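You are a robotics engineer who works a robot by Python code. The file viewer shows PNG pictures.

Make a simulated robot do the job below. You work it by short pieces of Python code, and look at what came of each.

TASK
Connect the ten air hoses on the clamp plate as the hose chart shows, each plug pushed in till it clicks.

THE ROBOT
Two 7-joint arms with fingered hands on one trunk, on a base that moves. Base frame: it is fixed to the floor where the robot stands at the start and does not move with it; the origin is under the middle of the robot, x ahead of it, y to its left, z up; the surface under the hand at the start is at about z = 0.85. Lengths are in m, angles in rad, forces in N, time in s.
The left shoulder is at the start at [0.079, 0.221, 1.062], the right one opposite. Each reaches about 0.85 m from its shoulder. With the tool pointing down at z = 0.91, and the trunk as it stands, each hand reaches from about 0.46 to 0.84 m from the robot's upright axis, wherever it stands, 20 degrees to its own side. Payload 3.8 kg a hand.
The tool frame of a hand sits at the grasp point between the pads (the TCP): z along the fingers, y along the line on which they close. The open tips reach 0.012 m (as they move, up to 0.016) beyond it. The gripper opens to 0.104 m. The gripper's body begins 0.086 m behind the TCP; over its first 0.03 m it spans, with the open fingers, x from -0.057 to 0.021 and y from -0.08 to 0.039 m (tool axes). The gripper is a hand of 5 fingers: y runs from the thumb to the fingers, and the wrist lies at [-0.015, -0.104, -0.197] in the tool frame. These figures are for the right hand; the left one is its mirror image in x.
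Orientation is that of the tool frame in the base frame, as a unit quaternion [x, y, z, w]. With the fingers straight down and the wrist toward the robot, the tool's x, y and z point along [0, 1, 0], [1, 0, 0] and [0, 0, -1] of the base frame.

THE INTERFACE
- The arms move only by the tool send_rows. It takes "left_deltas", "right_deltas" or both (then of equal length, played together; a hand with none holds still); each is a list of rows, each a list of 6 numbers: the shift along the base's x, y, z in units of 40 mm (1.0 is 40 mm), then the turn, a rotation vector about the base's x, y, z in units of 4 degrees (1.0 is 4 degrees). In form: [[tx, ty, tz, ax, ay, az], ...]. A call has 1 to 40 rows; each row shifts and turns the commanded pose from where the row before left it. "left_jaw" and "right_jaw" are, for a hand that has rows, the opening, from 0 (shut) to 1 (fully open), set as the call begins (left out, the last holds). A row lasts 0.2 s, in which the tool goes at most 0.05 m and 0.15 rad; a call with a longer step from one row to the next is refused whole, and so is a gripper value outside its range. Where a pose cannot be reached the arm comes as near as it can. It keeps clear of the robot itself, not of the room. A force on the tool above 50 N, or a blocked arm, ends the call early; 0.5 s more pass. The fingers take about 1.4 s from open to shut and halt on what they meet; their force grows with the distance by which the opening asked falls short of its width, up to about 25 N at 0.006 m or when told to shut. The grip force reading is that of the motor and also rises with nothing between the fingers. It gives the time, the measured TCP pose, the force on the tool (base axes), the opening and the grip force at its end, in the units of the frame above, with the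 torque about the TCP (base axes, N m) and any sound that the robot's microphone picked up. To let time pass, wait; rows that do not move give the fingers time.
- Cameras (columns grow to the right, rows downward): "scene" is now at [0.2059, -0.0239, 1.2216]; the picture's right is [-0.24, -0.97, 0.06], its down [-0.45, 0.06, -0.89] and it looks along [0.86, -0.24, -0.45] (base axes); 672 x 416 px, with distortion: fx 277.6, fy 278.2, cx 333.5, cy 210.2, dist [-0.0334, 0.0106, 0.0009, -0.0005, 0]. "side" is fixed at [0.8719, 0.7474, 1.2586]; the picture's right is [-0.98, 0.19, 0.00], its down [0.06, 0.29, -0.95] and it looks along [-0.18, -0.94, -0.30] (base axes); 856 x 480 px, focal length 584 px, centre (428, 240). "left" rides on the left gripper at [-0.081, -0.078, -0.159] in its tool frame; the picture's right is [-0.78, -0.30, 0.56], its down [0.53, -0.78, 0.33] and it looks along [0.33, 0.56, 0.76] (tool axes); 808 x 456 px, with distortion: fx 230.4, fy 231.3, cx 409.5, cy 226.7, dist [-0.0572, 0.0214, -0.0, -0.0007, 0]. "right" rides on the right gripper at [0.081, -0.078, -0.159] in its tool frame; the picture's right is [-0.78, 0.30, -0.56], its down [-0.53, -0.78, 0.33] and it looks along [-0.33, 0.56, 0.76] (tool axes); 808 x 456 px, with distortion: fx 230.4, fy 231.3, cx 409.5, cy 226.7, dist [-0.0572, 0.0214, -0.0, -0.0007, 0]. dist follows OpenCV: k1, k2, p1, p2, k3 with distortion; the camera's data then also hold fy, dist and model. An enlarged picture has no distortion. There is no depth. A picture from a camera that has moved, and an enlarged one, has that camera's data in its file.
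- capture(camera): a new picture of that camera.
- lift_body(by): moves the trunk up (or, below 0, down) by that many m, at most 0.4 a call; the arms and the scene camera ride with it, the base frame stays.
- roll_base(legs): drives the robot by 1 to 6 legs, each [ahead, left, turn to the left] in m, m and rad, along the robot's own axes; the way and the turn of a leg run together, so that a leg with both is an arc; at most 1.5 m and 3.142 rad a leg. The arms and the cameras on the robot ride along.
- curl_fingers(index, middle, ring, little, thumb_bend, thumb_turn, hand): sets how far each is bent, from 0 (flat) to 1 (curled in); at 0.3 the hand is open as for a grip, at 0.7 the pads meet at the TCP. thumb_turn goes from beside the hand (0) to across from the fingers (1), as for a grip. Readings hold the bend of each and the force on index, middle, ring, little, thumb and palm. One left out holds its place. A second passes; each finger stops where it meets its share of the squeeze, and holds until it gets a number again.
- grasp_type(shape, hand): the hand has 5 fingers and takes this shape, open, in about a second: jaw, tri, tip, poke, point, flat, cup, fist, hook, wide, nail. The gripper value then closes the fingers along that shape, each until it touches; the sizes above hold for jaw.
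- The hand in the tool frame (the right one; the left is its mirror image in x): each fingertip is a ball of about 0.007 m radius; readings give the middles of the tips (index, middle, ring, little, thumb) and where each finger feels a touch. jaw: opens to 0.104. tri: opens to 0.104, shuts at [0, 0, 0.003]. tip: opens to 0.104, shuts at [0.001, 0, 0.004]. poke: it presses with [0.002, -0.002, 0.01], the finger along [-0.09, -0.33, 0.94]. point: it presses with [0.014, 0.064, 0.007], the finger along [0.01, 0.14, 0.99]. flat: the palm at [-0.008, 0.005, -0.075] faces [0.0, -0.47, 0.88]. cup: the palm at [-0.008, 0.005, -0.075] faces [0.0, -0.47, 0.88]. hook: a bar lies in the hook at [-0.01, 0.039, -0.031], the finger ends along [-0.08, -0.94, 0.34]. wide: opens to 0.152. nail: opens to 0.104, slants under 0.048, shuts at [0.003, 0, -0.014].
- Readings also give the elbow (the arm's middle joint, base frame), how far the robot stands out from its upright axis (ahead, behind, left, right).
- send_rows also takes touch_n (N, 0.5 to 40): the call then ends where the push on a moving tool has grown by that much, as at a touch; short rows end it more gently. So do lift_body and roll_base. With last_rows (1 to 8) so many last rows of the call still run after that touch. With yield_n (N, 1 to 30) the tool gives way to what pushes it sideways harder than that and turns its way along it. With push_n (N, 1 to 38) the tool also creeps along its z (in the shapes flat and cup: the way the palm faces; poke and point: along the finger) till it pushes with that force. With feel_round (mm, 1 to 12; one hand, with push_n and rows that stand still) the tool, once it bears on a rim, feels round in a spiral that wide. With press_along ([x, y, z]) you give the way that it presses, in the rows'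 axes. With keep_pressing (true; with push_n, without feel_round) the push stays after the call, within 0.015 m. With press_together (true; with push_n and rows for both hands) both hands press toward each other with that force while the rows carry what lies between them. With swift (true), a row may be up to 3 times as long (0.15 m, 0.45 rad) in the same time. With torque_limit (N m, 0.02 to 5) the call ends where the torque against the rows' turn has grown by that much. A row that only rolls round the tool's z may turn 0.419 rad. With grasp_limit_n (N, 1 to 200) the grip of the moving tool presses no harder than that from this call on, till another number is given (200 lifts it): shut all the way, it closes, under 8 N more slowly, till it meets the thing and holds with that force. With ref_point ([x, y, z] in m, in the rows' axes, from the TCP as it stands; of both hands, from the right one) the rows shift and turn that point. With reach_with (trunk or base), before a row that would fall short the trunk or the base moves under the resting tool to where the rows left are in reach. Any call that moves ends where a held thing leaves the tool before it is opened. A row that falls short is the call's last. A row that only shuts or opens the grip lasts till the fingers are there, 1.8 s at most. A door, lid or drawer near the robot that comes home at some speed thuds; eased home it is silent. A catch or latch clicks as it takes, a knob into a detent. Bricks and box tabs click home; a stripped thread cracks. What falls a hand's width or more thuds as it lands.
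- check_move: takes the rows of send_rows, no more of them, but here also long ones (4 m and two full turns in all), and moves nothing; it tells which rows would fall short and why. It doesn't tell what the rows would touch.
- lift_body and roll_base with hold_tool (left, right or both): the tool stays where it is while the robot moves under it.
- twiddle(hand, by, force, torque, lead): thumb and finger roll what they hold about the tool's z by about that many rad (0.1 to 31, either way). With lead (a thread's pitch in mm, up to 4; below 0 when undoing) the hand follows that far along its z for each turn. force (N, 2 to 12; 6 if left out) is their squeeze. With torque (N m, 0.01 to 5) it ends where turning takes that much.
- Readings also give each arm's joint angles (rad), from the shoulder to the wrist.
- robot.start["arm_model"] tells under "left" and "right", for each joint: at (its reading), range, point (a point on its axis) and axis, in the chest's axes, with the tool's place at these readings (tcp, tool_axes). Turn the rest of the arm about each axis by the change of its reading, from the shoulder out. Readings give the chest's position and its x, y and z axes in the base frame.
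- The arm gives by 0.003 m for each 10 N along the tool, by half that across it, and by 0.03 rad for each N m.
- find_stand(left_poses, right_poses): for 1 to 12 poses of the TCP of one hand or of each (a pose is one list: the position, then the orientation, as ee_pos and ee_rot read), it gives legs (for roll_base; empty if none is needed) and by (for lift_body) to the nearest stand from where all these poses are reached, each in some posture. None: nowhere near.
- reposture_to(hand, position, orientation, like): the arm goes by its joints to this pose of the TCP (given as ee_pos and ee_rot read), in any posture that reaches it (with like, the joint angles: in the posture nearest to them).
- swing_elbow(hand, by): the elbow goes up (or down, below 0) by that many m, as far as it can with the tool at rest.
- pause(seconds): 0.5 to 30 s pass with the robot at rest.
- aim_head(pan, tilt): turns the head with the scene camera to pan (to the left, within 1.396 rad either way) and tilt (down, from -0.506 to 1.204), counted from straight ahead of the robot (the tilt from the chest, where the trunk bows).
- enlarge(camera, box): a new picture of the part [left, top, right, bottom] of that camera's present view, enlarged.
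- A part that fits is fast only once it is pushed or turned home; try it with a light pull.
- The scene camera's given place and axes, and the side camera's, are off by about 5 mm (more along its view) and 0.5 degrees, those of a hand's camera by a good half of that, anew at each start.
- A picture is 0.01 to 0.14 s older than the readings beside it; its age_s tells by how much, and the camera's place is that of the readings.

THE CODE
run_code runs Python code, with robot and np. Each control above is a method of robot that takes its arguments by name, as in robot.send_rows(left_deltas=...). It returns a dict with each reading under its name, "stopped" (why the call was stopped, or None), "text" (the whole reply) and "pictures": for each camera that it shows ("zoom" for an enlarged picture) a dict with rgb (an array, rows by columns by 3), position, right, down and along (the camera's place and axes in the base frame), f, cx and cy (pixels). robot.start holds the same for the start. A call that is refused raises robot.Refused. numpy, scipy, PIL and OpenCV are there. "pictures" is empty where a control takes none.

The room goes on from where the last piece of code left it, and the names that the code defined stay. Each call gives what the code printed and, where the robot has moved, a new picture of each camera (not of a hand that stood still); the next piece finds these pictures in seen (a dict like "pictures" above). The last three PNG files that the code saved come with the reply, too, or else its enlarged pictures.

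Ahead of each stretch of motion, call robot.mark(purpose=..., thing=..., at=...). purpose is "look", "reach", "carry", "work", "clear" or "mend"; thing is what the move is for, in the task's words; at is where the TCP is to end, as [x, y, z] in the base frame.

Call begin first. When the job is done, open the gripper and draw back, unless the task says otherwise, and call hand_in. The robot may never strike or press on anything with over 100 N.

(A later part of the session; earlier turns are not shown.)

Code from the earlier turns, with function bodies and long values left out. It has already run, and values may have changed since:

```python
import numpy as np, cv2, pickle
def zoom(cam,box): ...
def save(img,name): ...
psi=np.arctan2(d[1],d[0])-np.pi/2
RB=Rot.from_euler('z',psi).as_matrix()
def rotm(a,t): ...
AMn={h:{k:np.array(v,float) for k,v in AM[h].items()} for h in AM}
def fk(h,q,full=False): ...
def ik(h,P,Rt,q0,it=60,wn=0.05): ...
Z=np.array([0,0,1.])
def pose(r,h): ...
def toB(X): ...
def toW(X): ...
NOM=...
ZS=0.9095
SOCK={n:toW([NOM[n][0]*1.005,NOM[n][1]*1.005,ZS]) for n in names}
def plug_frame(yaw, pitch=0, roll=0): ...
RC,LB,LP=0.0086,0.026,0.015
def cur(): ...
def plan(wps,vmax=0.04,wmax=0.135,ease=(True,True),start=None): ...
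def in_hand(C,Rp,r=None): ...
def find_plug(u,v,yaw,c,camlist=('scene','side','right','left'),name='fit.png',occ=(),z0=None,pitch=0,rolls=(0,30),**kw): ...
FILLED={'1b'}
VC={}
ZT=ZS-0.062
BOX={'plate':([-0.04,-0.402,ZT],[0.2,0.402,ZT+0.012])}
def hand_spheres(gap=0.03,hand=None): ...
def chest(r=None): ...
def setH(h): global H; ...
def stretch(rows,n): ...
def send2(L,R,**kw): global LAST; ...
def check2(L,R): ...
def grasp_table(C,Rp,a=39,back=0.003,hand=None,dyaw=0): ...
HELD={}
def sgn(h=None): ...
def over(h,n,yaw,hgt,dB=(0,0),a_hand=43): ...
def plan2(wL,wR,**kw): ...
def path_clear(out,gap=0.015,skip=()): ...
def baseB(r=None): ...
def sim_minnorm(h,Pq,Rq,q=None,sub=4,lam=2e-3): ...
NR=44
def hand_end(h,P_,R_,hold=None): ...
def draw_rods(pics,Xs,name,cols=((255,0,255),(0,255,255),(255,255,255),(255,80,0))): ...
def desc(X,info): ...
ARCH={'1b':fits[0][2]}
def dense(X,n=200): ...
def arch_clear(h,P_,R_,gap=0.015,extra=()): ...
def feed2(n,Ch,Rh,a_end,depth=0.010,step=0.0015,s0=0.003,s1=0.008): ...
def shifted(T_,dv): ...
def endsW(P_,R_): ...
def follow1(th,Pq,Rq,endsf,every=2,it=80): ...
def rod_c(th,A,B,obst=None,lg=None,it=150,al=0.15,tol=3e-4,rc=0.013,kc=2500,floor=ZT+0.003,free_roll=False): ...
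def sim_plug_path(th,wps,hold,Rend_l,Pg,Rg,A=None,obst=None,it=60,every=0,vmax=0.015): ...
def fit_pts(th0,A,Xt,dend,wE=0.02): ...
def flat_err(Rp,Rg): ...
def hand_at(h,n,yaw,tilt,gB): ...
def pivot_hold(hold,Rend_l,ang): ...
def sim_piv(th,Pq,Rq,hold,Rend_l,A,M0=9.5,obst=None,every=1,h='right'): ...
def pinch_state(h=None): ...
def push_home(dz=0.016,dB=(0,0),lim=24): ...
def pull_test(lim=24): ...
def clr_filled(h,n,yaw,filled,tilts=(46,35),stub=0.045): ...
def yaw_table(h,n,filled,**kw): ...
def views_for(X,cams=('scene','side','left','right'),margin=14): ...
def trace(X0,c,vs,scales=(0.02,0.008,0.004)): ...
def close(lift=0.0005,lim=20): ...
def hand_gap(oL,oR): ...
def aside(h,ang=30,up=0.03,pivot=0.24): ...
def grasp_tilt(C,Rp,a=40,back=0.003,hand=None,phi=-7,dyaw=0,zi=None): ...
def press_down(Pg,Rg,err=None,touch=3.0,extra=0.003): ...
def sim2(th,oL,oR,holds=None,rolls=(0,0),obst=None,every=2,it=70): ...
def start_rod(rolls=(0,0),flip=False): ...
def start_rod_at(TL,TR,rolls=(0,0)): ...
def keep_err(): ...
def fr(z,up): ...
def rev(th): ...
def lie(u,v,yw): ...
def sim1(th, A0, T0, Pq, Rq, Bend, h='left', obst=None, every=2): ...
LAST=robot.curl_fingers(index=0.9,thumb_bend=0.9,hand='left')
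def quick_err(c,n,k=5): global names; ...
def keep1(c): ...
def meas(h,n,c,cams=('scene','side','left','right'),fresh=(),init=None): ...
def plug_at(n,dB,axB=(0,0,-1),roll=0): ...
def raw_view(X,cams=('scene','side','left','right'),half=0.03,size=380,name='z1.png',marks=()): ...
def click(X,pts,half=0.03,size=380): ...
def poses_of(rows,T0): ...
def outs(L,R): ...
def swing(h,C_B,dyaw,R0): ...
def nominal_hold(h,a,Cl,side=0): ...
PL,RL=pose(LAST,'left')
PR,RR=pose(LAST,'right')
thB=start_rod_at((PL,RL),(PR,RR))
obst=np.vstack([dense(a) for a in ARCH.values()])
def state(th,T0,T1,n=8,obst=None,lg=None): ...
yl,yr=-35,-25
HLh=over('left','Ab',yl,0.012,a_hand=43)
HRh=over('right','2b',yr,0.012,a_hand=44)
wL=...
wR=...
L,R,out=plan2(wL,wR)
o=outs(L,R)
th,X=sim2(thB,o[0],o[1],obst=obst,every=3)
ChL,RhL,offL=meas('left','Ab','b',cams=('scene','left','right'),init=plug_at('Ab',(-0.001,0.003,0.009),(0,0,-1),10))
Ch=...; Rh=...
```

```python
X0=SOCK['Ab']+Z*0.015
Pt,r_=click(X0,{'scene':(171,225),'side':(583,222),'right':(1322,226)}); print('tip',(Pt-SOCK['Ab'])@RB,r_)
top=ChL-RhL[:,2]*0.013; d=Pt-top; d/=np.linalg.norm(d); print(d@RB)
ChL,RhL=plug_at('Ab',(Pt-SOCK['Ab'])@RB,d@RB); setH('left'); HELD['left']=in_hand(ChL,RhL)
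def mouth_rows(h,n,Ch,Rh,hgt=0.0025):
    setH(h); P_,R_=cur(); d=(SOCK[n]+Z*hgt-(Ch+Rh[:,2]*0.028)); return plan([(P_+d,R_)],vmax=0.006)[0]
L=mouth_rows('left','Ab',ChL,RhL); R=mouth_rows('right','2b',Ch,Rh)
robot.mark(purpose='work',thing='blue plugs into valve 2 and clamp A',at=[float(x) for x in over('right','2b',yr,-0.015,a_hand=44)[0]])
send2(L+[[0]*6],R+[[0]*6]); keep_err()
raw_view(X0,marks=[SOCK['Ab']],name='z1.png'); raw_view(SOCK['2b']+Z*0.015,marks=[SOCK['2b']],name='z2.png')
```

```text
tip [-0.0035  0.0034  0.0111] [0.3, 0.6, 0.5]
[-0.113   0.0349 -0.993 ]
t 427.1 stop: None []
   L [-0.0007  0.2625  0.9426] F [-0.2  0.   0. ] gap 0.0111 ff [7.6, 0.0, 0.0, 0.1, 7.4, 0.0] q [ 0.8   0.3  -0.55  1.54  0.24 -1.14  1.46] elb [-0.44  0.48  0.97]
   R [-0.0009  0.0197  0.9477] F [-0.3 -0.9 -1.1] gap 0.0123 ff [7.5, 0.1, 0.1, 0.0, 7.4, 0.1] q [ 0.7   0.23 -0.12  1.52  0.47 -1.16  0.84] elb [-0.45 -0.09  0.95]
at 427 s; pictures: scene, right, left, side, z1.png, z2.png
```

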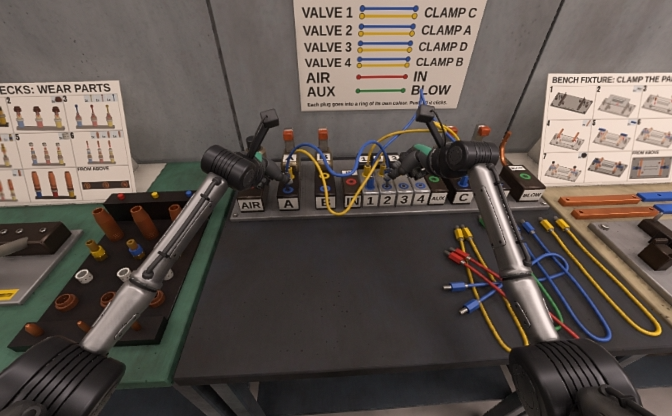

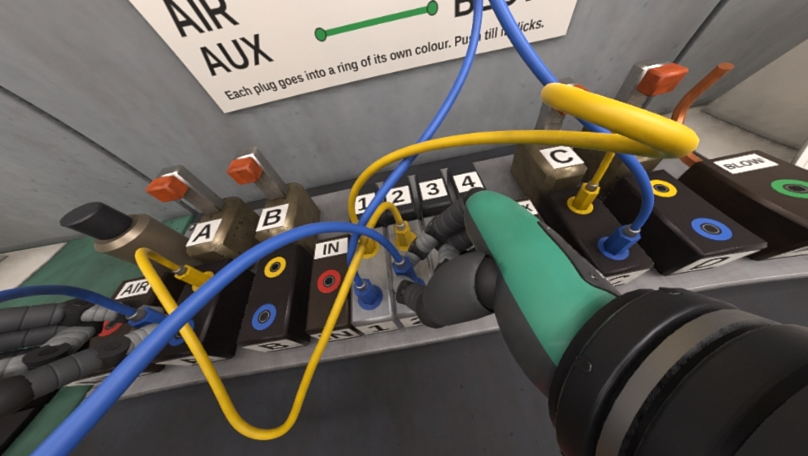

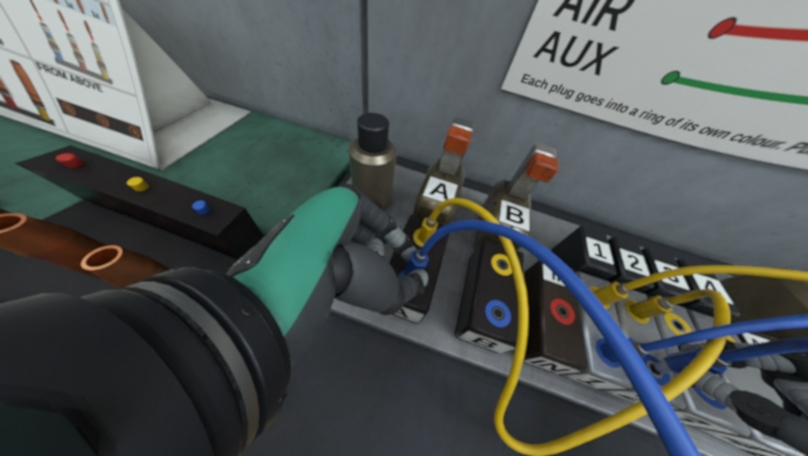

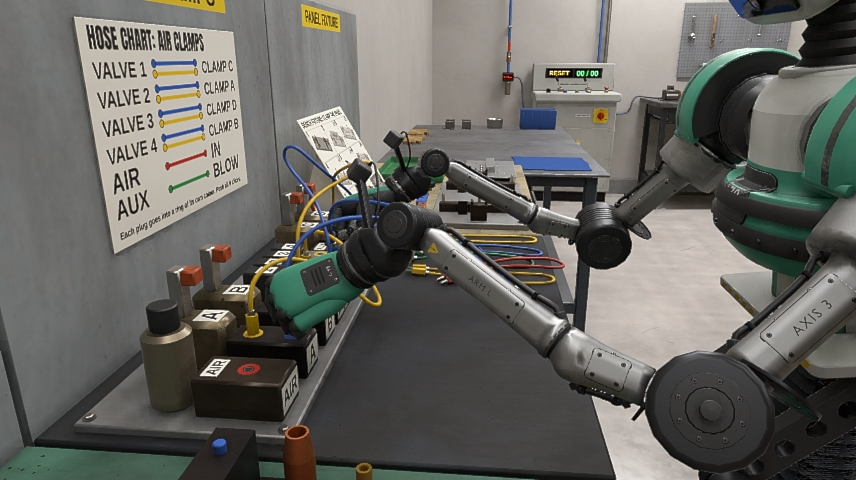

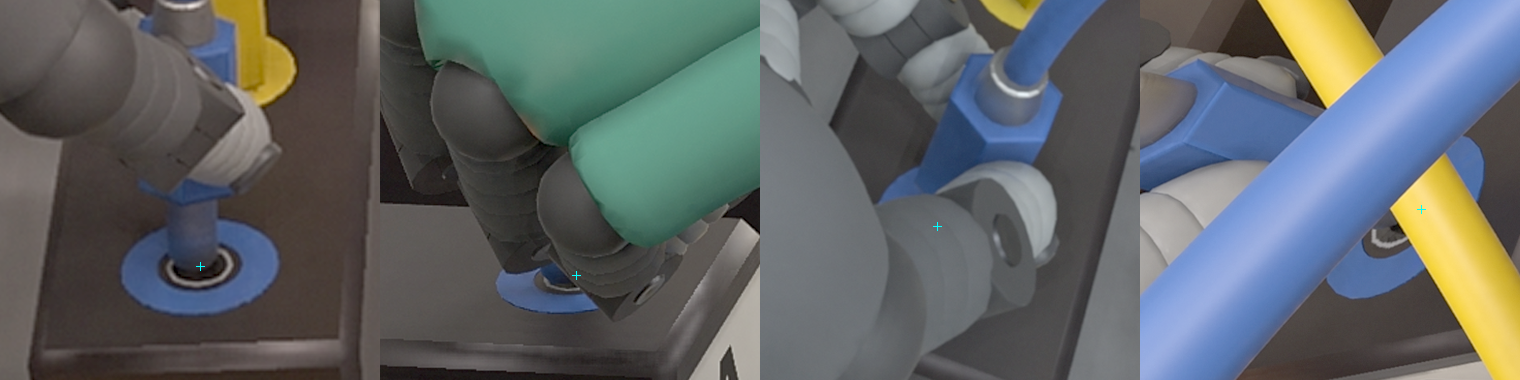

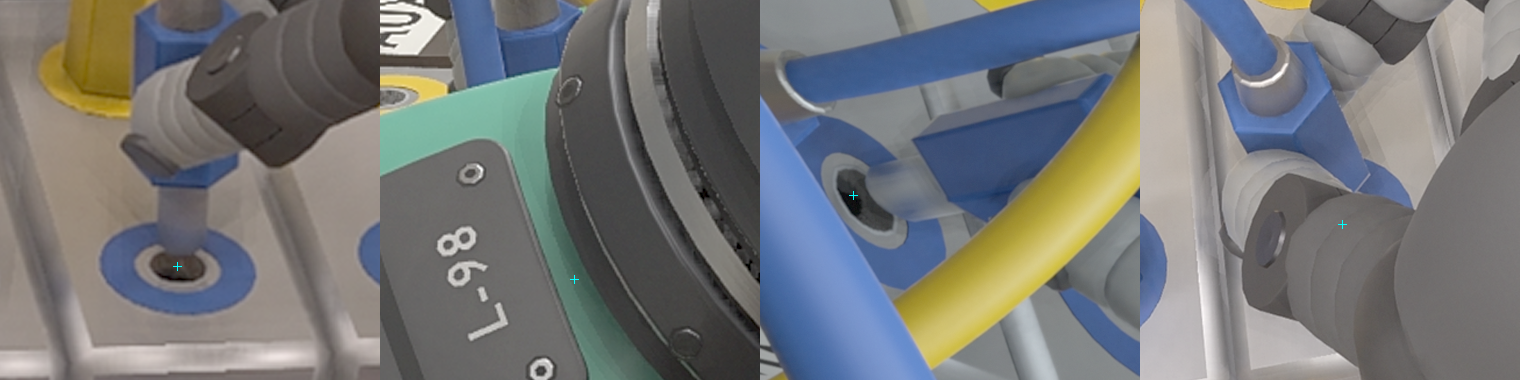

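```python
setH('left'); zl=cur()[0][2]; Lr,_=feed2('Ab',*plug_at('Ab',(0.001,0.001,0.002),(-0.09,0.035,-1)),44)
setH('right'); zr=cur()[0][2]; Rr,_=feed2('2b',*plug_at('2b',(0.0005,-0.0003,0.004),(-0.08,-0.07,-1)),45)
n=max(len(Lr),len(Rr)); send2(stretch(Lr,n)+[[0]*6]*2,stretch(Rr,n)+[[0]*6]*2,touch_n=9)
dl=zl-LAST['left_ee_pos'][2]; dr=zr-LAST['right_ee_pos'][2]; print('down',dl,dr)
keep_err(); raw_view(X0,cams=('scene','side','right'),marks=[SOCK['Ab']],name='z1.png'); raw_view(SOCK['2b']+Z*0.015,cams=('scene','left'),marks=[SOCK['2b']],name='z2.png')
```

```text
hand tilt 42.9 -> 44.0 [(0.0171, 'A', 'idxT'), (0.0145, 'A', 'idxT'), (0.0119, 'A', 'idxT'), (0.0092, 'A', 'idxT')] seated [(0.0032, 'A', 'idxT')]
hand tilt 43.7 -> 45.0 [(0.0195, 'plug1b', 'thT'), (0.0193, 'valves', 'idxT'), (0.0166, 'valves', 'idxT'), (0.0138, 'valves', 'idxT')] seated [(0.0063, 'valves', 'lit2')]
t 430.1 stop: None []
   L [-0.0044  0.2629  0.9333] F [-0.   0.1  4. ] gap 0.0091 ff [19.1, 0.1, 0.1, 0.0, 18.8, 0.0] q [ 0.77  0.31 -0.56  1.55  0.24 -1.1   1.48] elb [-0.45  0.48  0.97]
   R [-0.0055  0.0196  0.9364] F [1.5 0.5 3.9] gap 0.0106 ff [21.0, 0.1, 0.1, 0.1, 19.6, 0.0] q [ 0.65  0.22 -0.1   1.52  0.5  -1.11  0.82] elb [-0.46 -0.09  0.94]
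down 0.009299999999999975 0.011299999999999977
at 430 s; pictures: scene, right, left, side, z1.png, z2.png
```

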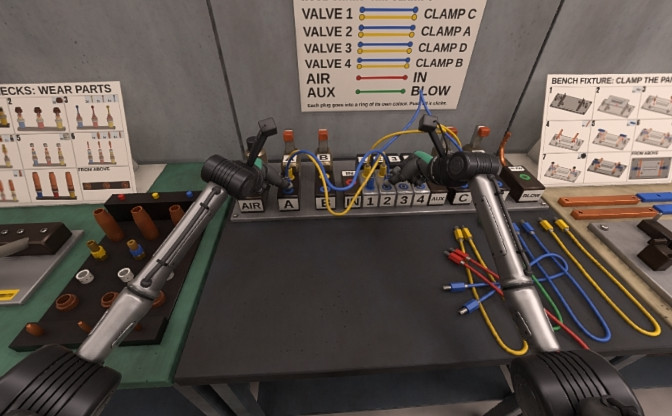

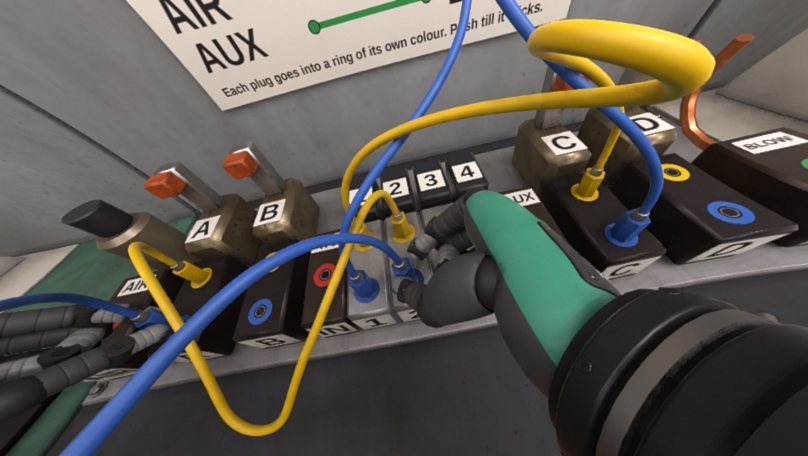

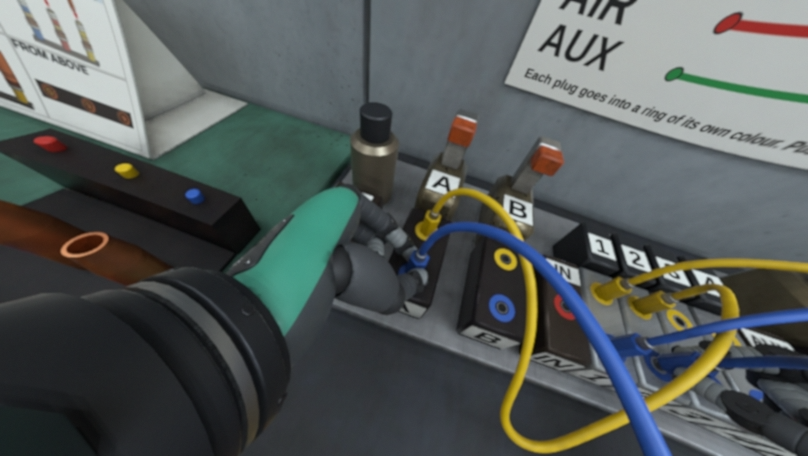

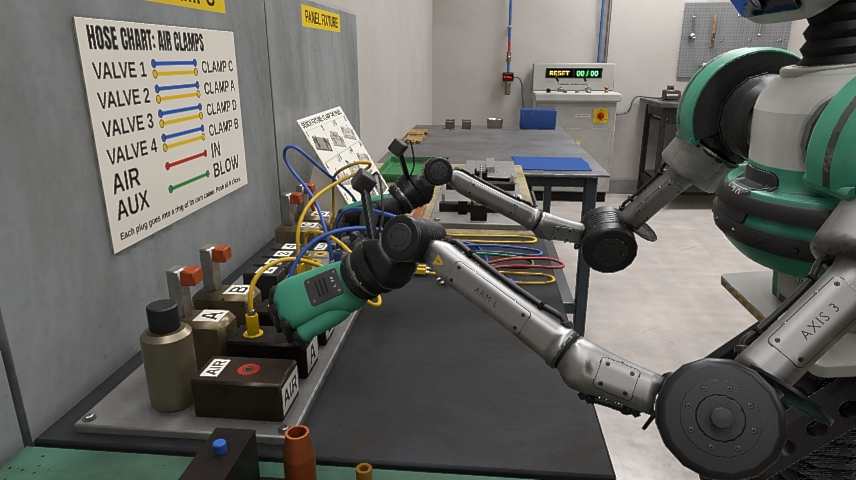

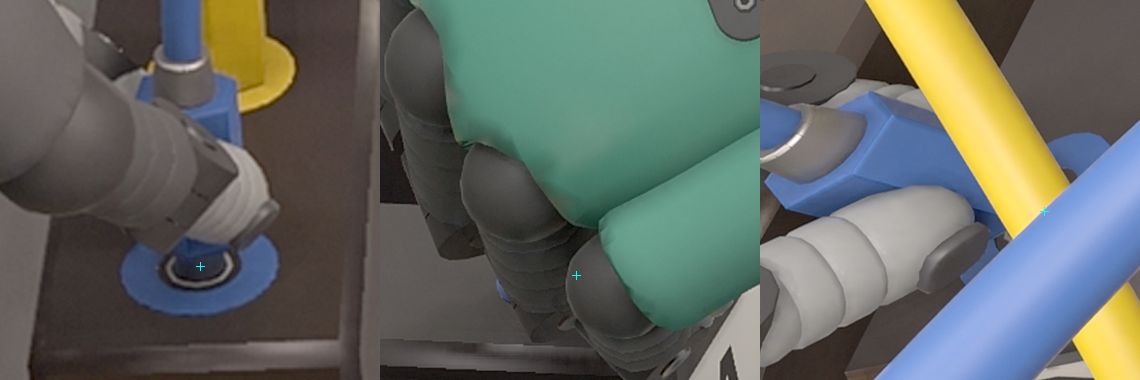

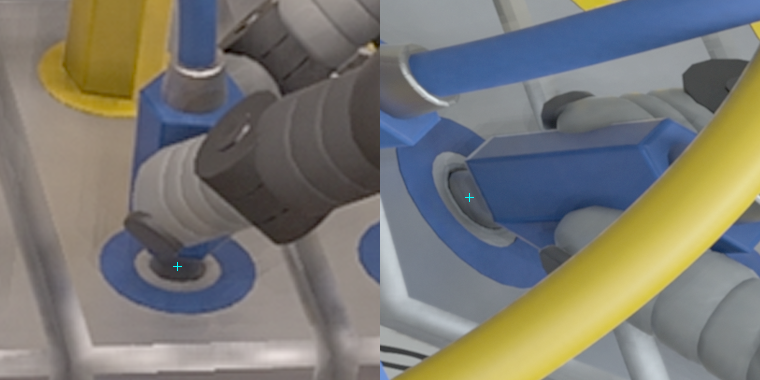

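```python
setH('right'); okR=push_home(dz=0.016,lim=22); print('snap',okR)
if okR: pull_test(lim=22)
setH('left'); okL=push_home(dz=0.016,lim=22); print('snap',okL)
if okL: pull_test(lim=22)
keep_err(); raw_view(X0,cams=('scene','side','right'),marks=[SOCK['Ab']],name='z1.png'); raw_view(SOCK['2b']+Z*0.015,cams=('scene','left'),marks=[SOCK['2b']],name='z2.png')
```

```text
t 432.2 stop: None | tcpB [-0.0053  0.018   0.9266] F [ 1.6 -2.  13. ] gap 0.0105 ff [22.1, 0.0, 0.0, 0.0, 19.8, 0.1] q [ 0.64  0.22 -0.1   1.5   0.5  -1.07  0.81] ['heard: snap']
   right pinch: tips dx -0.0016 dy 0.0190 dz 0.0015 force 22.1 19.8
snap True
t 433.5 stop: None | tcpB [-0.004   0.0197  0.9292] F [-2.  -2.3 -4. ] gap 0.0097 ff [17.6, 0.1, 0.1, 0.0, 18.2, 0.1] q [ 0.65  0.22 -0.1   1.5   0.49 -1.1   0.82] []
  pull [-2.  -2.3 -4. ] rise 0.0026
t 435.5 stop: None | tcpB [-0.004   0.2653  0.9242] F [-1.1  2.5 14.1] gap 0.0101 ff [21.2, 0.1, 0.1, 0.1, 21.4, 0.1] q [ 0.75  0.31 -0.56  1.55  0.22 -1.06  1.49] ['heard: snap']
   left pinch: tips dx 0.0016 dy 0.0202 dz 0.0029 force 21.2 21.4
snap True
t 437.1 stop: None | tcpB [-0.0041  0.2628  0.9287] F [-0.6  0.3 -5.1] gap 0.0081 ff [18.5, 0.0, 0.1, 0.0, 19.0, 0.0] q [ 0.76  0.31 -0.56  1.55  0.23 -1.09  1.48] []
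  pull [-0.6  0.3 -5.1] rise 0.0045
at 437 s; pictures: scene, right, left, side, z1.png, z2.png
```

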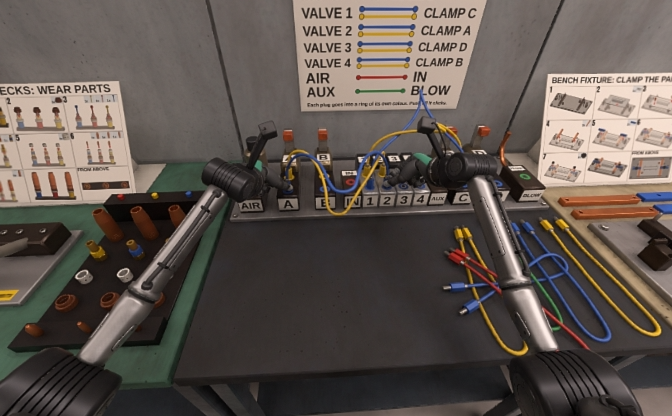

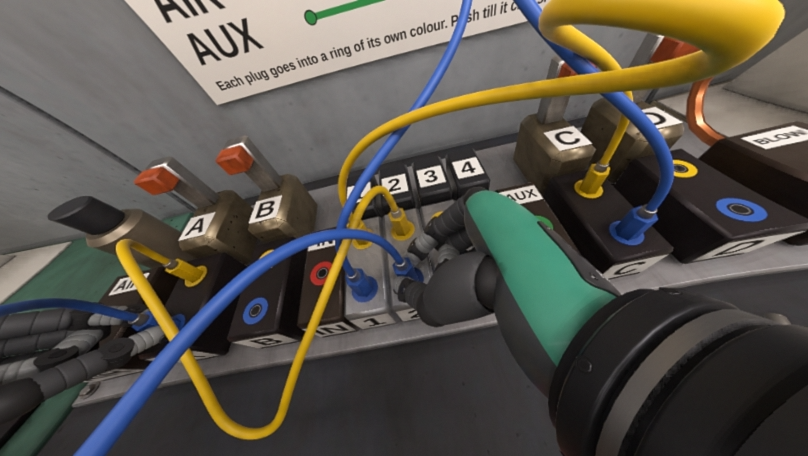

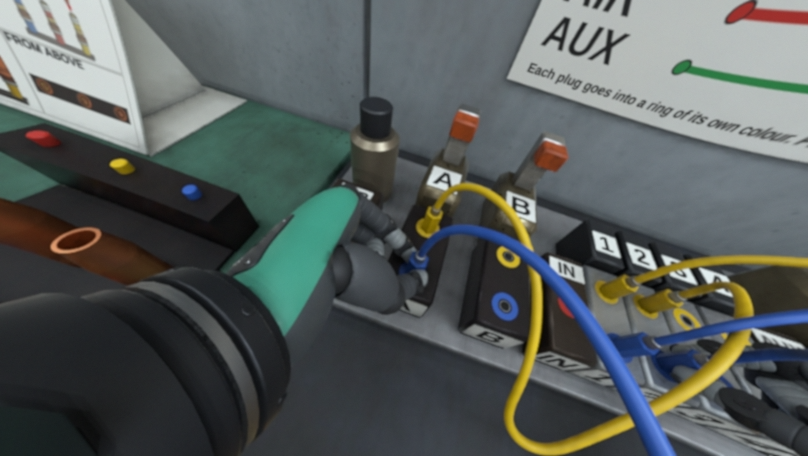

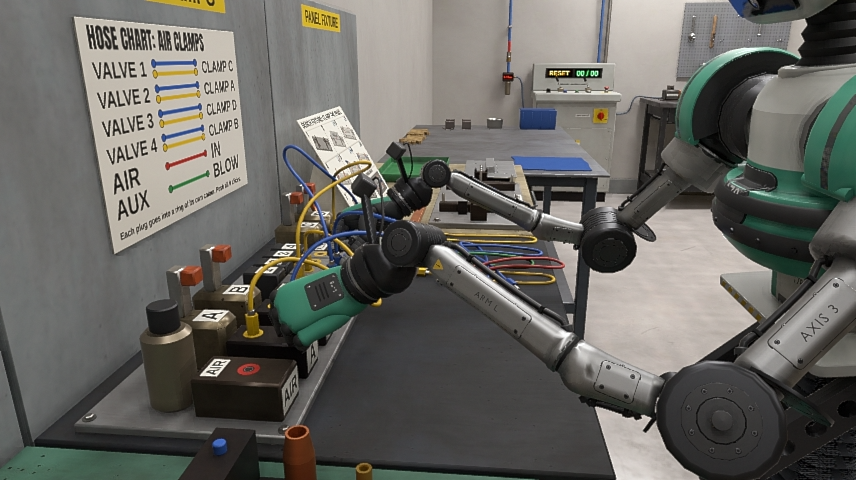

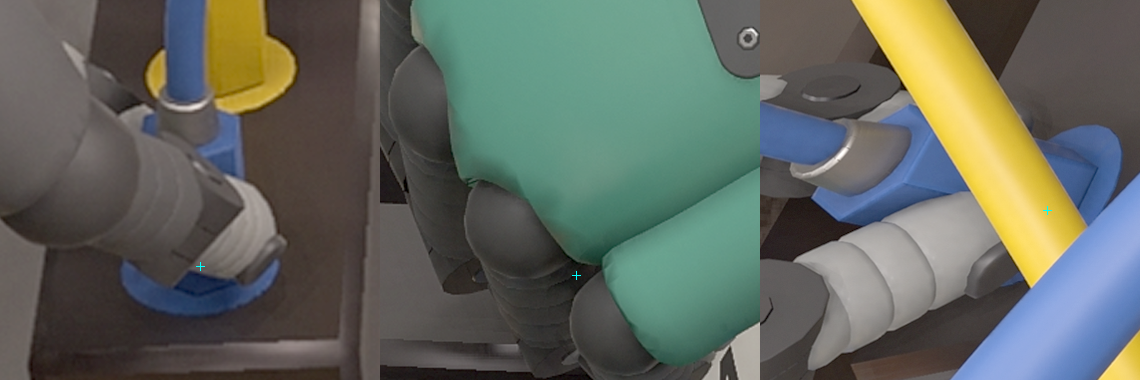

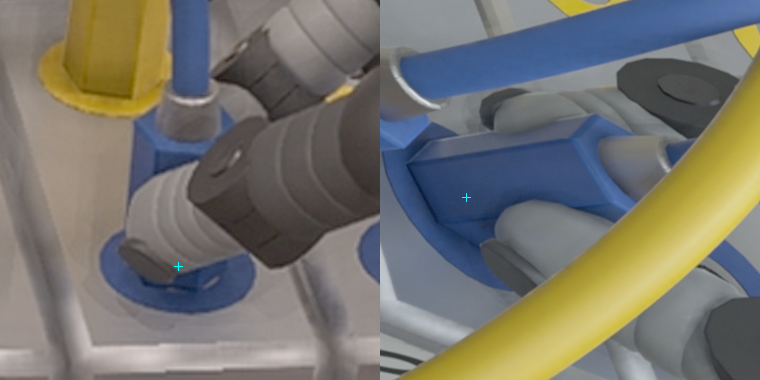

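```python
FILLED|={'Ab','2b'}
ENDS={'Ab':hand_end('left',*pose(LAST,'left')),'2b':hand_end('right',*pose(LAST,'right'))}
z=zoom('scene',[430,215,560,320]); save(z['rgb'],'z1.png')
z=zoom('side',[395,225,575,300]); save(z['rgb'],'z2.png')
for h,n in (('left','AIR'),('right','AIR'),('right','IN'),('left','IN')): yaw_table(h,n,FILLED)
```

```text
l AIR [] 20:7 10:7 0:7 -10:7 -20:7 -30:7 -40:7 -50:7 -60:7 -70:7 -80:7 -90:7 -100:7 -110:7 -120:7 -130:7
r AIR [] 20:7 10:-2 0:-2 -10:7 -20:2 -30:-6 -40:4 -50:7 -60:7 -70:7 -80:7 -90:7 -100:7 -110:7 -120:7 -130:7
r IN [] 20:-10 10:-11 0:-11 -10:-5 -20:-7 -30:-10 -40:-10 -50:-11 -60:-11 -70:-8 -80:-7 -90:-5 -100:-1 -110:3 -120:7 -130:7
l IN [] 20:7 10:7 0:7 -10:7 -20:7 -30:7 -40:7 -50:7 -60:6 -70:3 -80:-0 -90:-1 -100:-1 -110:2 -120:5 -130:-2
at 437 s; pictures: z1.png, z2.png
```

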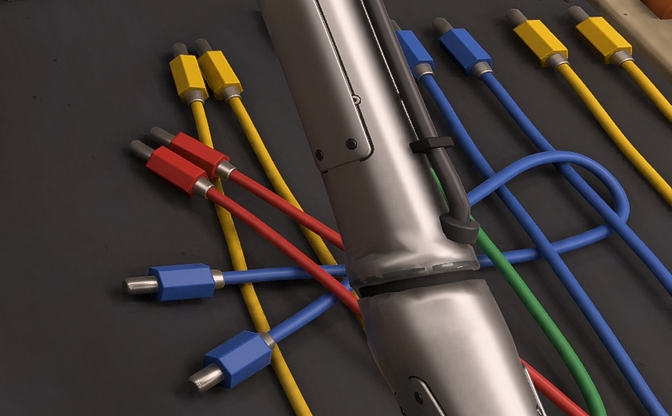

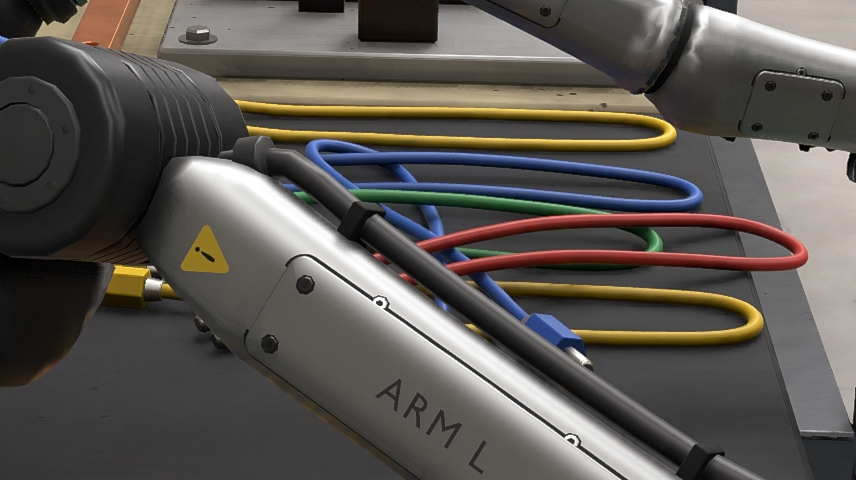

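```python
print(AMn['right']['range'].round(2).tolist(),AMn['left']['range'].round(2).tolist())
Rl_,RpRl=find_plug(-0.178,-0.082,40,'r',camlist=('scene',),name='a.png',z0=ZT+0.0095,pitch=-8)
```

```text
[[-1.15, 2.97], [-0.4, 2.57], [-2.57, 2.57], [0.03, 2.51], [-2.86, 2.86], [-2.01, 2.01], [-3.0, 3.0]] [[-1.15, 2.97], [-0.4, 2.57], [-2.57, 2.57], [0.03, 2.51], [-2.86, 2.86], [-2.01, 2.01], [-3.0, 3.0]]
plug [-0.1729 -0.0821  0.8588] yaw 42.1 pitch 1.0 roll -16.3 [14] [ 0. -0.] 0.11
at 437 s; pictures: a.png
```

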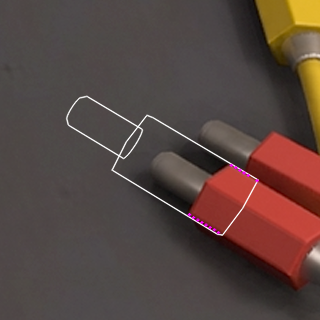

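```python
CrL,RrL=find_plug(-0.188,-0.097,41,'r',camlist=('scene',),name='a.png',z0=ZT+0.0095,pitch=-10)
CrR,RrR=find_plug(-0.177,-0.111,41,'r',camlist=('scene',),name='b.png',z0=ZT+0.0095,pitch=-10)
def vchest(u,v,hd=0,dz=0):
    c,C_=chest(); b=baseB(); Q=rotm(Z,np.radians(hd-b[2])); o0=toW([b[0],b[1],0]); o1=toW([u,v,0])
    return o1+Q@(c-o0)+Z*dz,Q@C_
def vik(h,T,base,q0=None):
    c,C_=vchest(*base); q0=np.array(LAST[h+'_joint angles']) if q0 is None else q0
    q,err,mg=ik(h,C_.T@(T[0]-c),C_.T@T[1],q0,it=80); pts=fk(h,q,True)[2]
    return q,err,mg,toB(c+C_@pts[3])
for bv in (0.0,0.1,0.19):
    for nm,h,T in (('R IN',"right",hand_at('right','IN',-120,44,[0,0,0.03])),('L AIR','left',hand_at('left','AIR',-20,44,[0,0,0.03])),('R pick','right',grasp_table(CrR,RrR,hand='right')),('L pick','left',grasp_table(CrL,RrL,hand='left'))):
        q,err,mg,el=vik(h,T,(-0.678,bv)); print(bv,nm,q.round(2),'err %.3f margin %.2f'%(err,mg),'elbow',el.round(2))
```

```text
plug [-0.1869 -0.0957  0.8566] yaw 30.7 pitch -10.3 roll -4.4 [64] [-0.  0.] 0.57
plug [-0.1808 -0.1086  0.8609] yaw 34.6 pitch -9.7 roll -15.6 [72] [0. 0.] 0.52
0.0 R IN [ 1.3  -0.4  -0.15  0.33 -0.89 -2.01  2.89] err 0.369 margin 0.00 elbow [-0.38 -0.11  1.1 ]
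0.0 L AIR [ 0.94  0.71 -0.37  1.    1.29 -0.92  0.36] err 0.000 margin 0.97 elbow [-0.45  0.4   1.04]
0.0 R pick [ 0.5   0.78 -0.52  1.79  1.66 -1.11 -2.07] err 0.000 margin 0.72 elbow [-0.53 -0.42  0.98]
0.0 L pick [ 0.87  0.19 -1.33  1.79 -0.09 -1.33  0.13] err 0.000 margin 0.59 elbow [-0.43  0.24  0.97]
0.1 R IN [ 1.29 -0.4  -0.19  0.37 -0.9  -1.91  2.83] err 0.219 margin 0.00 elbow [-0.38 -0.01  1.1 ]
0.1 L AIR [ 0.9   0.68 -0.52  1.25  1.1  -0.85  0.71] err 0.000 margin 1.08 elbow [-0.45  0.49  1.03]
0.1 R pick [ 0.37  0.85 -0.27  1.69  1.79 -1.29 -2.27] err 0.000 margin 0.72 elbow [-0.56 -0.34  0.99]
0.1 L pick [ 0.98 -0.14 -1.42  1.42 -0.08 -1.32  0.22] err 0.000 margin 0.26 elbow [-0.41  0.25  0.99]
0.19 R IN [ 1.28 -0.4  -0.2   0.4  -0.91 -1.8   2.73] err 0.079 margin 0.01 elbow [-0.38  0.08  1.1 ]
0.19 L AIR [ 0.93  0.59 -0.63  1.35  0.88 -0.84  0.99] err 0.000 margin 0.99 elbow [-0.43  0.56  1.02]
0.19 R pick [ 0.34  0.9  -0.14  1.51  1.88 -1.46 -2.44] err 0.000 margin 0.55 elbow [-0.56 -0.26  1.  ]
0.19 L pick [ 1.07 -0.4  -1.49  0.95 -0.02 -1.2   0.3 ] err 0.083 margin 0.00 elbow [-0.42  0.27  1.03]
at 437 s; pictures: a.png, b.png
```

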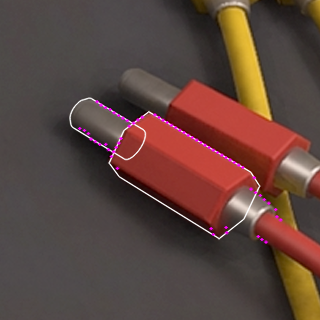

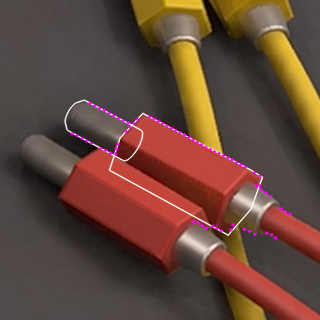

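```python
for base in ((-0.68,0.27),(-0.68,0.33),(-0.68,0.38),(-0.68,0.33,15),(-0.68,0.25,20),(-0.68,0.33,-15)):
    for nm,h,T in (('R IN',"right",hand_at('right','IN',-118,44,[0,0,0.03])),('L AIR','left',hand_at('left','AIR',-10,44,[0,0,0.03]))):
        q,err,mg,el=vik(h,T,base); print(base,nm,q.round(2),'err %.3f margin %.2f'%(err,mg),'elbow',el.round(2))
for base in ((-0.68,0.1),(-0.68,0.19),(-0.68,0.27)):
    for nm,h,T in (('R AIR',"right",hand_at('right','AIR',-55,44,[0,0,0.03])),('R AIR+20',"right",hand_at('right','AIR',22,44,[0,0,0.03])),('L IN','left',hand_at('left','IN',-30,44,[0,0,0.03]))):
        q,err,mg,el=vik(h,T,base); print(base,nm,q.round(2),'err %.3f margin %.2f'%(err,mg),'elbow',el.round(2))
print(robot.start['text'][:3000])
```

```text
(-0.68, 0.27) R IN [ 1.36 -0.32 -0.32  0.27 -0.74 -1.66  2.69] err 0.006 margin 0.08 elbow [-0.37  0.15  1.12]
(-0.68, 0.27) L AIR [ 1.04  0.47 -0.76  1.22  1.01 -0.81  0.84] err 0.000 margin 0.87 elbow [-0.41  0.6   1.03]
(-0.68, 0.33) R IN [ 1.19 -0.17 -0.36  0.62 -0.73 -1.71  2.54] err 0.000 margin 0.23 elbow [-0.37  0.16  1.06]
(-0.68, 0.33) L AIR [ 1.09  0.38 -0.85  1.2   0.9  -0.79  0.99] err 0.000 margin 0.78 elbow [-0.39  0.63  1.04]
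(-0.68, 0.38) R IN [ 1.11 -0.09 -0.27  0.77 -0.78 -1.68  2.43] err 0.000 margin 0.31 elbow [-0.38  0.19  1.04]
(-0.68, 0.38) L AIR [ 1.14  0.28 -0.93  1.14  0.83 -0.77  1.1 ] err 0.000 margin 0.69 elbow [-0.38  0.66  1.04]
(-0.68, 0.33, 15) R IN [ 0.88 -0.05  0.05  1.17 -1.06 -1.76  2.27] err 0.000 margin 0.25 elbow [-0.37  0.19  0.99]
(-0.68, 0.33, 15) L AIR [ 1.31 -0.05 -1.06  0.7   1.18 -0.66  0.71] err 0.000 margin 0.35 elbow [-0.42  0.58  1.08]
(-0.68, 0.25, 20) R IN [ 0.91 -0.1   0.05  1.12 -1.12 -1.84  2.35] err 0.000 margin 0.17 elbow [-0.36  0.16  0.99]
(-0.68, 0.25, 20) L AIR [ 1.36 -0.14 -0.9   0.45  1.35 -0.72  0.31] err 0.000 margin 0.26 elbow [-0.43  0.5   1.1 ]
(-0.68, 0.33, -15) R IN [ 1.32 -0.39 -0.29  0.33 -0.82 -1.59  2.61] err 0.106 margin 0.01 elbow [-0.41  0.15  1.11]
(-0.68, 0.33, -15) L AIR [ 0.78  0.69 -0.52  1.52  0.81 -0.88  1.1 ] err 0.000 margin 0.99 elbow [-0.38  0.65  1.01]
(-0.68, 0.1) R AIR [ 1.31 -0.4  -0.99  0.47 -0.18 -1.24  2.33] err 0.217 margin 0.00 elbow [-0.39  0.01  1.09]
(-0.68, 0.1) R AIR+20 [ 1.29 -0.3  -0.83  0.4   1.21 -0.76  0.23] err 0.118 margin 0.11 elbow [-0.38 -0.02  1.09]
(-0.68, 0.1) L IN [ 1.01  0.28 -0.83  1.34  0.32 -0.98  1.59] err 0.000 margin 0.68 elbow [-0.4   0.38  1.01]
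(-0.68, 0.19) R AIR [ 1.38 -0.4  -1.19  0.38  0.08 -1.11  2.32] err 0.090 margin 0.00 elbow [-0.39  0.1   1.11]
(-0.68, 0.19) R AIR+20 [ 1.33 -0.25 -0.59  0.34  1.2  -0.88  0.03] err 0.062 margin 0.15 elbow [-0.37  0.05  1.1 ]
(-0.68, 0.19) L IN [ 1.13  0.09 -0.99  1.15  0.25 -0.98  1.75] err 0.000 margin 0.49 elbow [-0.38  0.41  1.03]
(-0.68, 0.27) R AIR [ 1.15 -0.15 -0.98  0.97 -0.11 -1.29  2.17] err 0.000 margin 0.26 elbow [-0.38  0.11  1.04]
(-0.68, 0.27) R AIR+20 [ 1.33 -0.11 -0.54  0.38  1.26 -0.98 -0.07] err 0.029 margin 0.29 elbow [-0.36  0.09  1.1 ]
(-0.68, 0.27) L IN [ 1.26 -0.14 -1.11  0.85  0.24 -0.91  1.87] err 0.000 margin 0.26 elbow [-0.37  0.42  1.07]
t: 0.0
left_ee_pos: [0.5734, 0.2041, 1.1967]
left_ee_rot: [0.707, 0.707, 0.0, 0.0]
left_wrist_force: [-0.1, 0.6, -0.2]
left_ft_torque: [0.0, -0.04, -0.01]
left_finger_gap: 0.1037
left_grip_force: 0.1
left_shape: jaw
left_bend: [0.3, 0.3, 0.3, 0.3, 0.3, 0.97]
left_finger forces: [0.1, 0.1, 0.0, 0.0, 0.0, 0.0]
left_fingertips: [[-0.006, 0.0579, 0.0032], [0.0109, 0.0594, 0.0041], [0.0276, 0.0594, 0.0001], [0.0436, 0.0565, -0.0194], [-0.0001, -0.0591, 0.002]]
left_joint angles: [2.002, 0.56, -0.752, 1.407, 1.047, -2.011, 0.564]
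left_elbow: [0.3324, 0.3568, 1.1292]
right_ee_pos: [0.4037, -0.2566, 1.17]
right_ee_rot: [0.707, 0.707, 0.0, -0.001]
right_wrist_force: [-0.2, 0.0, 0.0]
right_ft_torque: [-0.04, 0.03, -0.02]
right_finger_gap: 0.1037
right_grip_force: 0.1
right_shape: jaw
right_bend: [0.3, 0.3, 0.3, 0.3, 0.3, 0.97]
right_finger forces: [0.1, 0.0, 0.0, 0.1, 0.0, 0.1]
right_fingertips: [[0.0058, 0.0576, 0.0028], [-0.0113, 0.0592, 0.0038], [-0.0287, 0.0585, -0.0001], [-0.0423, 0.0576, -0.0187], [-0.0002, -0.0589, 0.0013]]
right_joint angles: [0.443, 2.11, 0.614, 2.03, 2.047, -1.449, 0.707]
right_elbow: [0.0699, -0.4629, 1.2281]
trunk travel left (down, up): [-0.15, 0.306]
robot x, y, heading: [-0.0041, 0.0012, 0.0]
stands out: [0.649, 0.316, 0.439, 0.542]
chest position: [0.0411, 0.0003, 1.0712]
chest axes: [[0.97, 0.0, -0.243], [0.0, 1.0, 0.0], [0.243, 0.0, 0.97]]
head pan, tilt: [-0.248, 0.232]
at 437 s; pictures: none, as the robot has not moved
```

```python
EB=((SOCK['Ab']+Z*LB,fr(Z,ENDS['Ab'][2])),(SOCK['2b']+Z*LB,fr(-Z,ENDS['2b'][2])))
thb,Xb,info=rod_c(th if False else sim2(thB,o[0],o[1],obst=obst,every=0)[0],*EB,it=500,al=0.3,obst=obst); print(desc(Xb,info))
keep_err(); vs=views_for(Xb,margin=12); XT=trace(Xb,'b',vs); print(toB(XT)[::4].round(3)); draw_rods(vs,[Xb,XT],'rods.png')
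```

```text
U [-0.172  0.141  1.013] dir [-0.  -1.   0.1] zmax 1.024 mA [11.2 -8.3 -4. ] mB [10.9  8.2 -4. ]
[[-0.     0.262  0.937]
 [ 0.001  0.251  0.983]
 [-0.015  0.224  1.015]
 [-0.05   0.196  1.027]
 [-0.095  0.182  1.036]
 [-0.139  0.17   1.048]
 [-0.14   0.123  1.04 ]
 [-0.096  0.105  1.03 ]
 [-0.051  0.086  1.03 ]
 [-0.015  0.06   1.016]
 [ 0.001  0.032  0.983]
 [ 0.     0.021  0.937]]
at 437 s; pictures: rods.png
```

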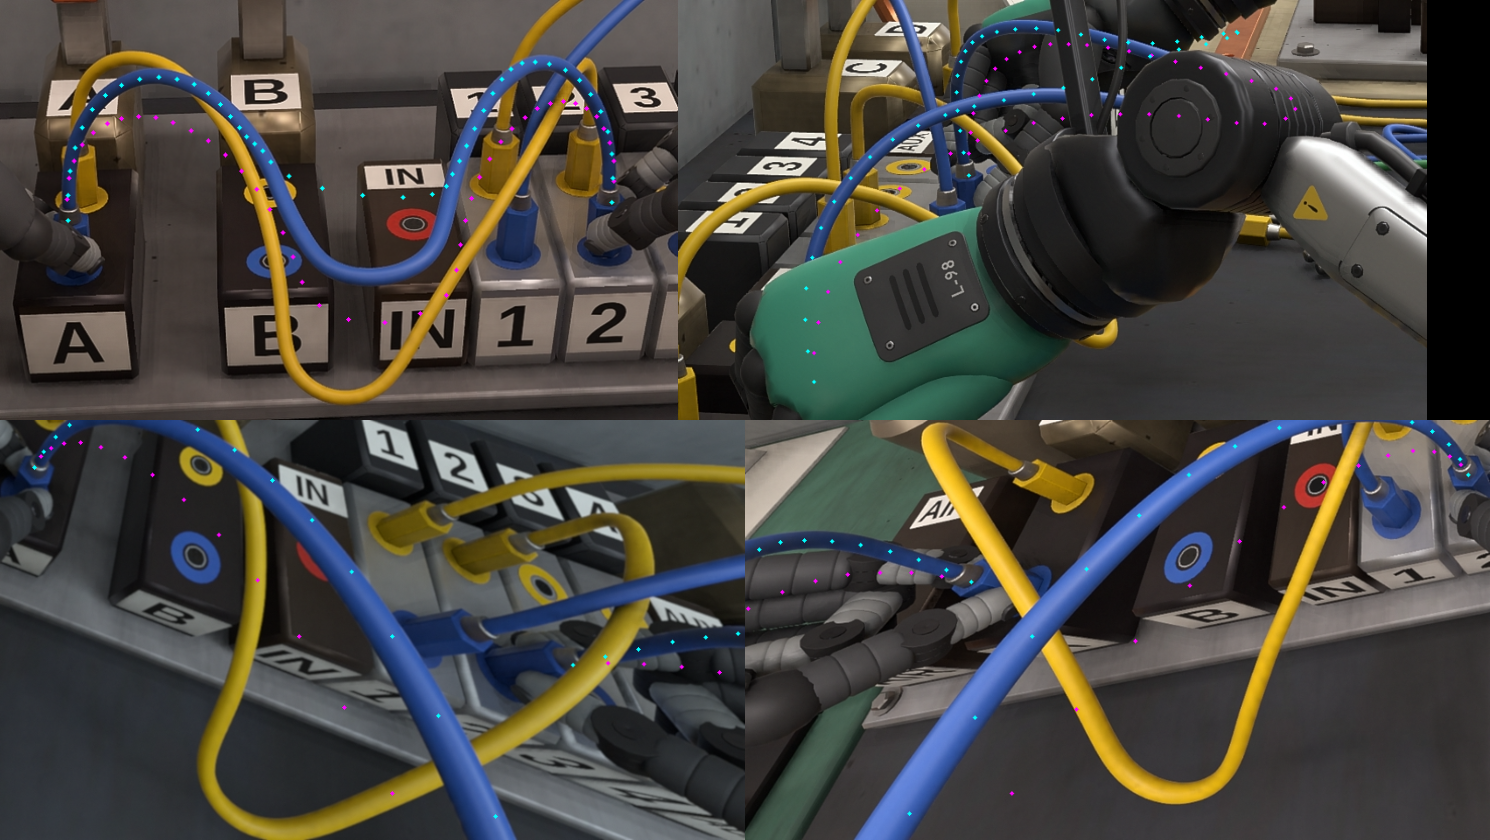

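```python
LG=0.137
thb,Xb,info=rod_c(thb,*EB,it=500,al=0.3,obst=obst); XT=trace(Xb,'b',vs); ARCH['Ab']=XT; print(desc(Xb,info),toB(XT[22]).round(3))
obst=np.vstack([dense(a) for a in ARCH.values()])
HOLD0={h:nominal_hold(h,43,[-0.001*sgn(h),0.001,0.006]) for h in ('left','right')}
keepH=dict(HELD); HELD.update(HOLD0)
def flat(h,u,v,yaw,z=0.89): 
    return grasp_table(toW([u,v,z]),plug_frame(psi+np.radians(yaw),0,0),a=43,hand=h)
T0=(flat('left',-0.15,0.30,10),flat('right',-0.15,0.12,-25)); th0=start_rod_at(*T0); Xs=[]
for yl in (20,-10,-40):
    Tm=(hand_at('left','AIR',yl,30,[-0.12,-0.02,0.15]),hand_at('right','IN',-60,30,[-0.12,0.0,0.15])); thm,X,mL,mR=state(th0,T0,Tm); print('mid',toB(X[NR//2]).round(2),mL,mR)
    Tm2=(hand_at('left','AIR',yl,40,[-0.02,-0.02,0.15]),hand_at('right','IN',-118,40,[0,0.0,0.15])); thm,X,mL,mR=state(thm,Tm,Tm2); print('mid2',toB(X[NR//2]).round(2),mL,mR)
    T1=(hand_at('left','AIR',yl,43,[0,0,0.04]),hand_at('right','IN',-118,44,[0,0,0.04])); th,X,mL,mR=state(thm,Tm2,T1,obst=obst); own=[('own',X[4:-4])]; Xs.append(X)
    old=ARCH; ARCH={}; a1,a2=arch_clear('left',*T1[0],extra=own),arch_clear('right',*T1[1],extra=own); ARCH=old
    print(yl,'U',toB(X[NR//2]).round(2),'mL',mL,'mR',mR,'hands',hand_gap((0,[T1[0][0]],[T1[0][1]]),(0,[T1[1][0]],[T1[1][1]])),a1,a2,arch_clear('right',*T1[1]))
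HELD.update(keepH)
import matplotlib; matplotlib.use('Agg'); import matplotlib.pyplot as plt
def plot3(curves=(),hands=(),name='p.png',lim=((-0.3,0.2),(-0.45,0.55),(0.84,1.25))):
    fig,ax=plt.subplots(2,1,figsize=(13,11))
    items=[(A,{'1b':'b','1y':'y'}.get(k,{'b':'b','y':'y'}.get(k[-1],'r' if k in('AIR','IN') else 'g')),2) for k,A in ARCH.items()]+[(A,c,3) for A,c in curves]
    for a,(i,j) in zip(ax,((1,0),(1,2))):
        for k,(lo,hi) in BOX.items():
            if k!='wall': a.add_patch(plt.Rectangle((lo[i],lo[j]),hi[i]-lo[i],hi[j]-lo[j],fill=False,ec='0.7'))
        for n in NOM: a.plot(NOM[n][1],NOM[n][0] if j==0 else ZS,'ko' if n in FILLED else 'k+',ms=6)
        for A,c,lw in items: B_=toB(A); a.plot(B_[:,i],B_[:,j],color=c,lw=lw)
        for h,T in hands:
            S,N=hand_spheres(0.015,h); X=toB(T[0]+S[:,:3]@T[1].T)
            for x,s in zip(X,S[:,3]): a.add_patch(plt.Circle((x[i],x[j]),s,color='c' if h=='left' else 'm',alpha=0.15))
        a.set_xlim(lim[1][1],lim[1][0]); a.set_ylim(*lim[j]); a.set_aspect('equal'); a.grid(alpha=0.3)
    fig.tight_layout(); fig.canvas.draw(); save(np.asarray(fig.canvas.buffer_rgba())[...,:3].copy(),name); plt.close(fig)
plot3([(Xs[0],'r'),(Xs[1],'orange'),(Xs[2],'pink')],[('left',T1[0]),('right',T1[1])])
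```

```text
U [-0.165  0.141  1.039] dir [-0.  -1.   0.1] zmax 1.040 mA [10.6 -6.9 -4.3] mB [10.3  6.9 -4.3] [-0.148  0.146  1.048]
mid [-0.26  0.21  1.19] [0. 8. 5.] [ 7. -3. 12.]
mid2 [-0.15  0.21  1.14] [ 1. 11.  5.] [  2. -13.   9.]
20 U [-0.13  0.24  1.04] mL [ 1. 11.  5.] mR [  3. -11.  10.] hands 0.109 (0.036, 'own', 'th1') (-0.024, 'own', 'wristT') (-0.019, 'Ab', 'wristT')
mid [-0.25  0.21  1.19] [-2.  6.  9.] [ 6. -2. 12.]
mid2 [-0.15  0.21  1.14] [-2.  8. 10.] [  2. -13.   9.]
-10 U [-0.13  0.24  1.03] mL [-2.  8. 10.] mR [  3. -11.  10.] hands 0.069 (0.031, 'own', 'th1') (-0.021, 'own', 'palmE') (-0.019, 'Ab', 'wristT')
mid [-0.25  0.22  1.2 ] [-4.  2. 11.] [ 5. -2. 12.]
mid2 [-0.15  0.21  1.13] [-4.  3. 13.] [  1. -12.   9.]
-40 U [-0.14  0.24  1.03] mL [-4.  3. 12.] mR [  2. -11.  10.] hands 0.025 (0.025, 'own', 'th1') (-0.023, 'own', 'palmE') (-0.019, 'Ab', 'wristT')
Traceback (most recent call last):
  File "code229", line 17, in <module>
    import matplotlib; matplotlib.use('Agg'); import matplotlib.pyplot as plt
    ^^^^^^^^^^^^^^^^^
ModuleNotFoundError: No module named 'matplotlib'
at 437 s; pictures: none, as the robot has not moved
```

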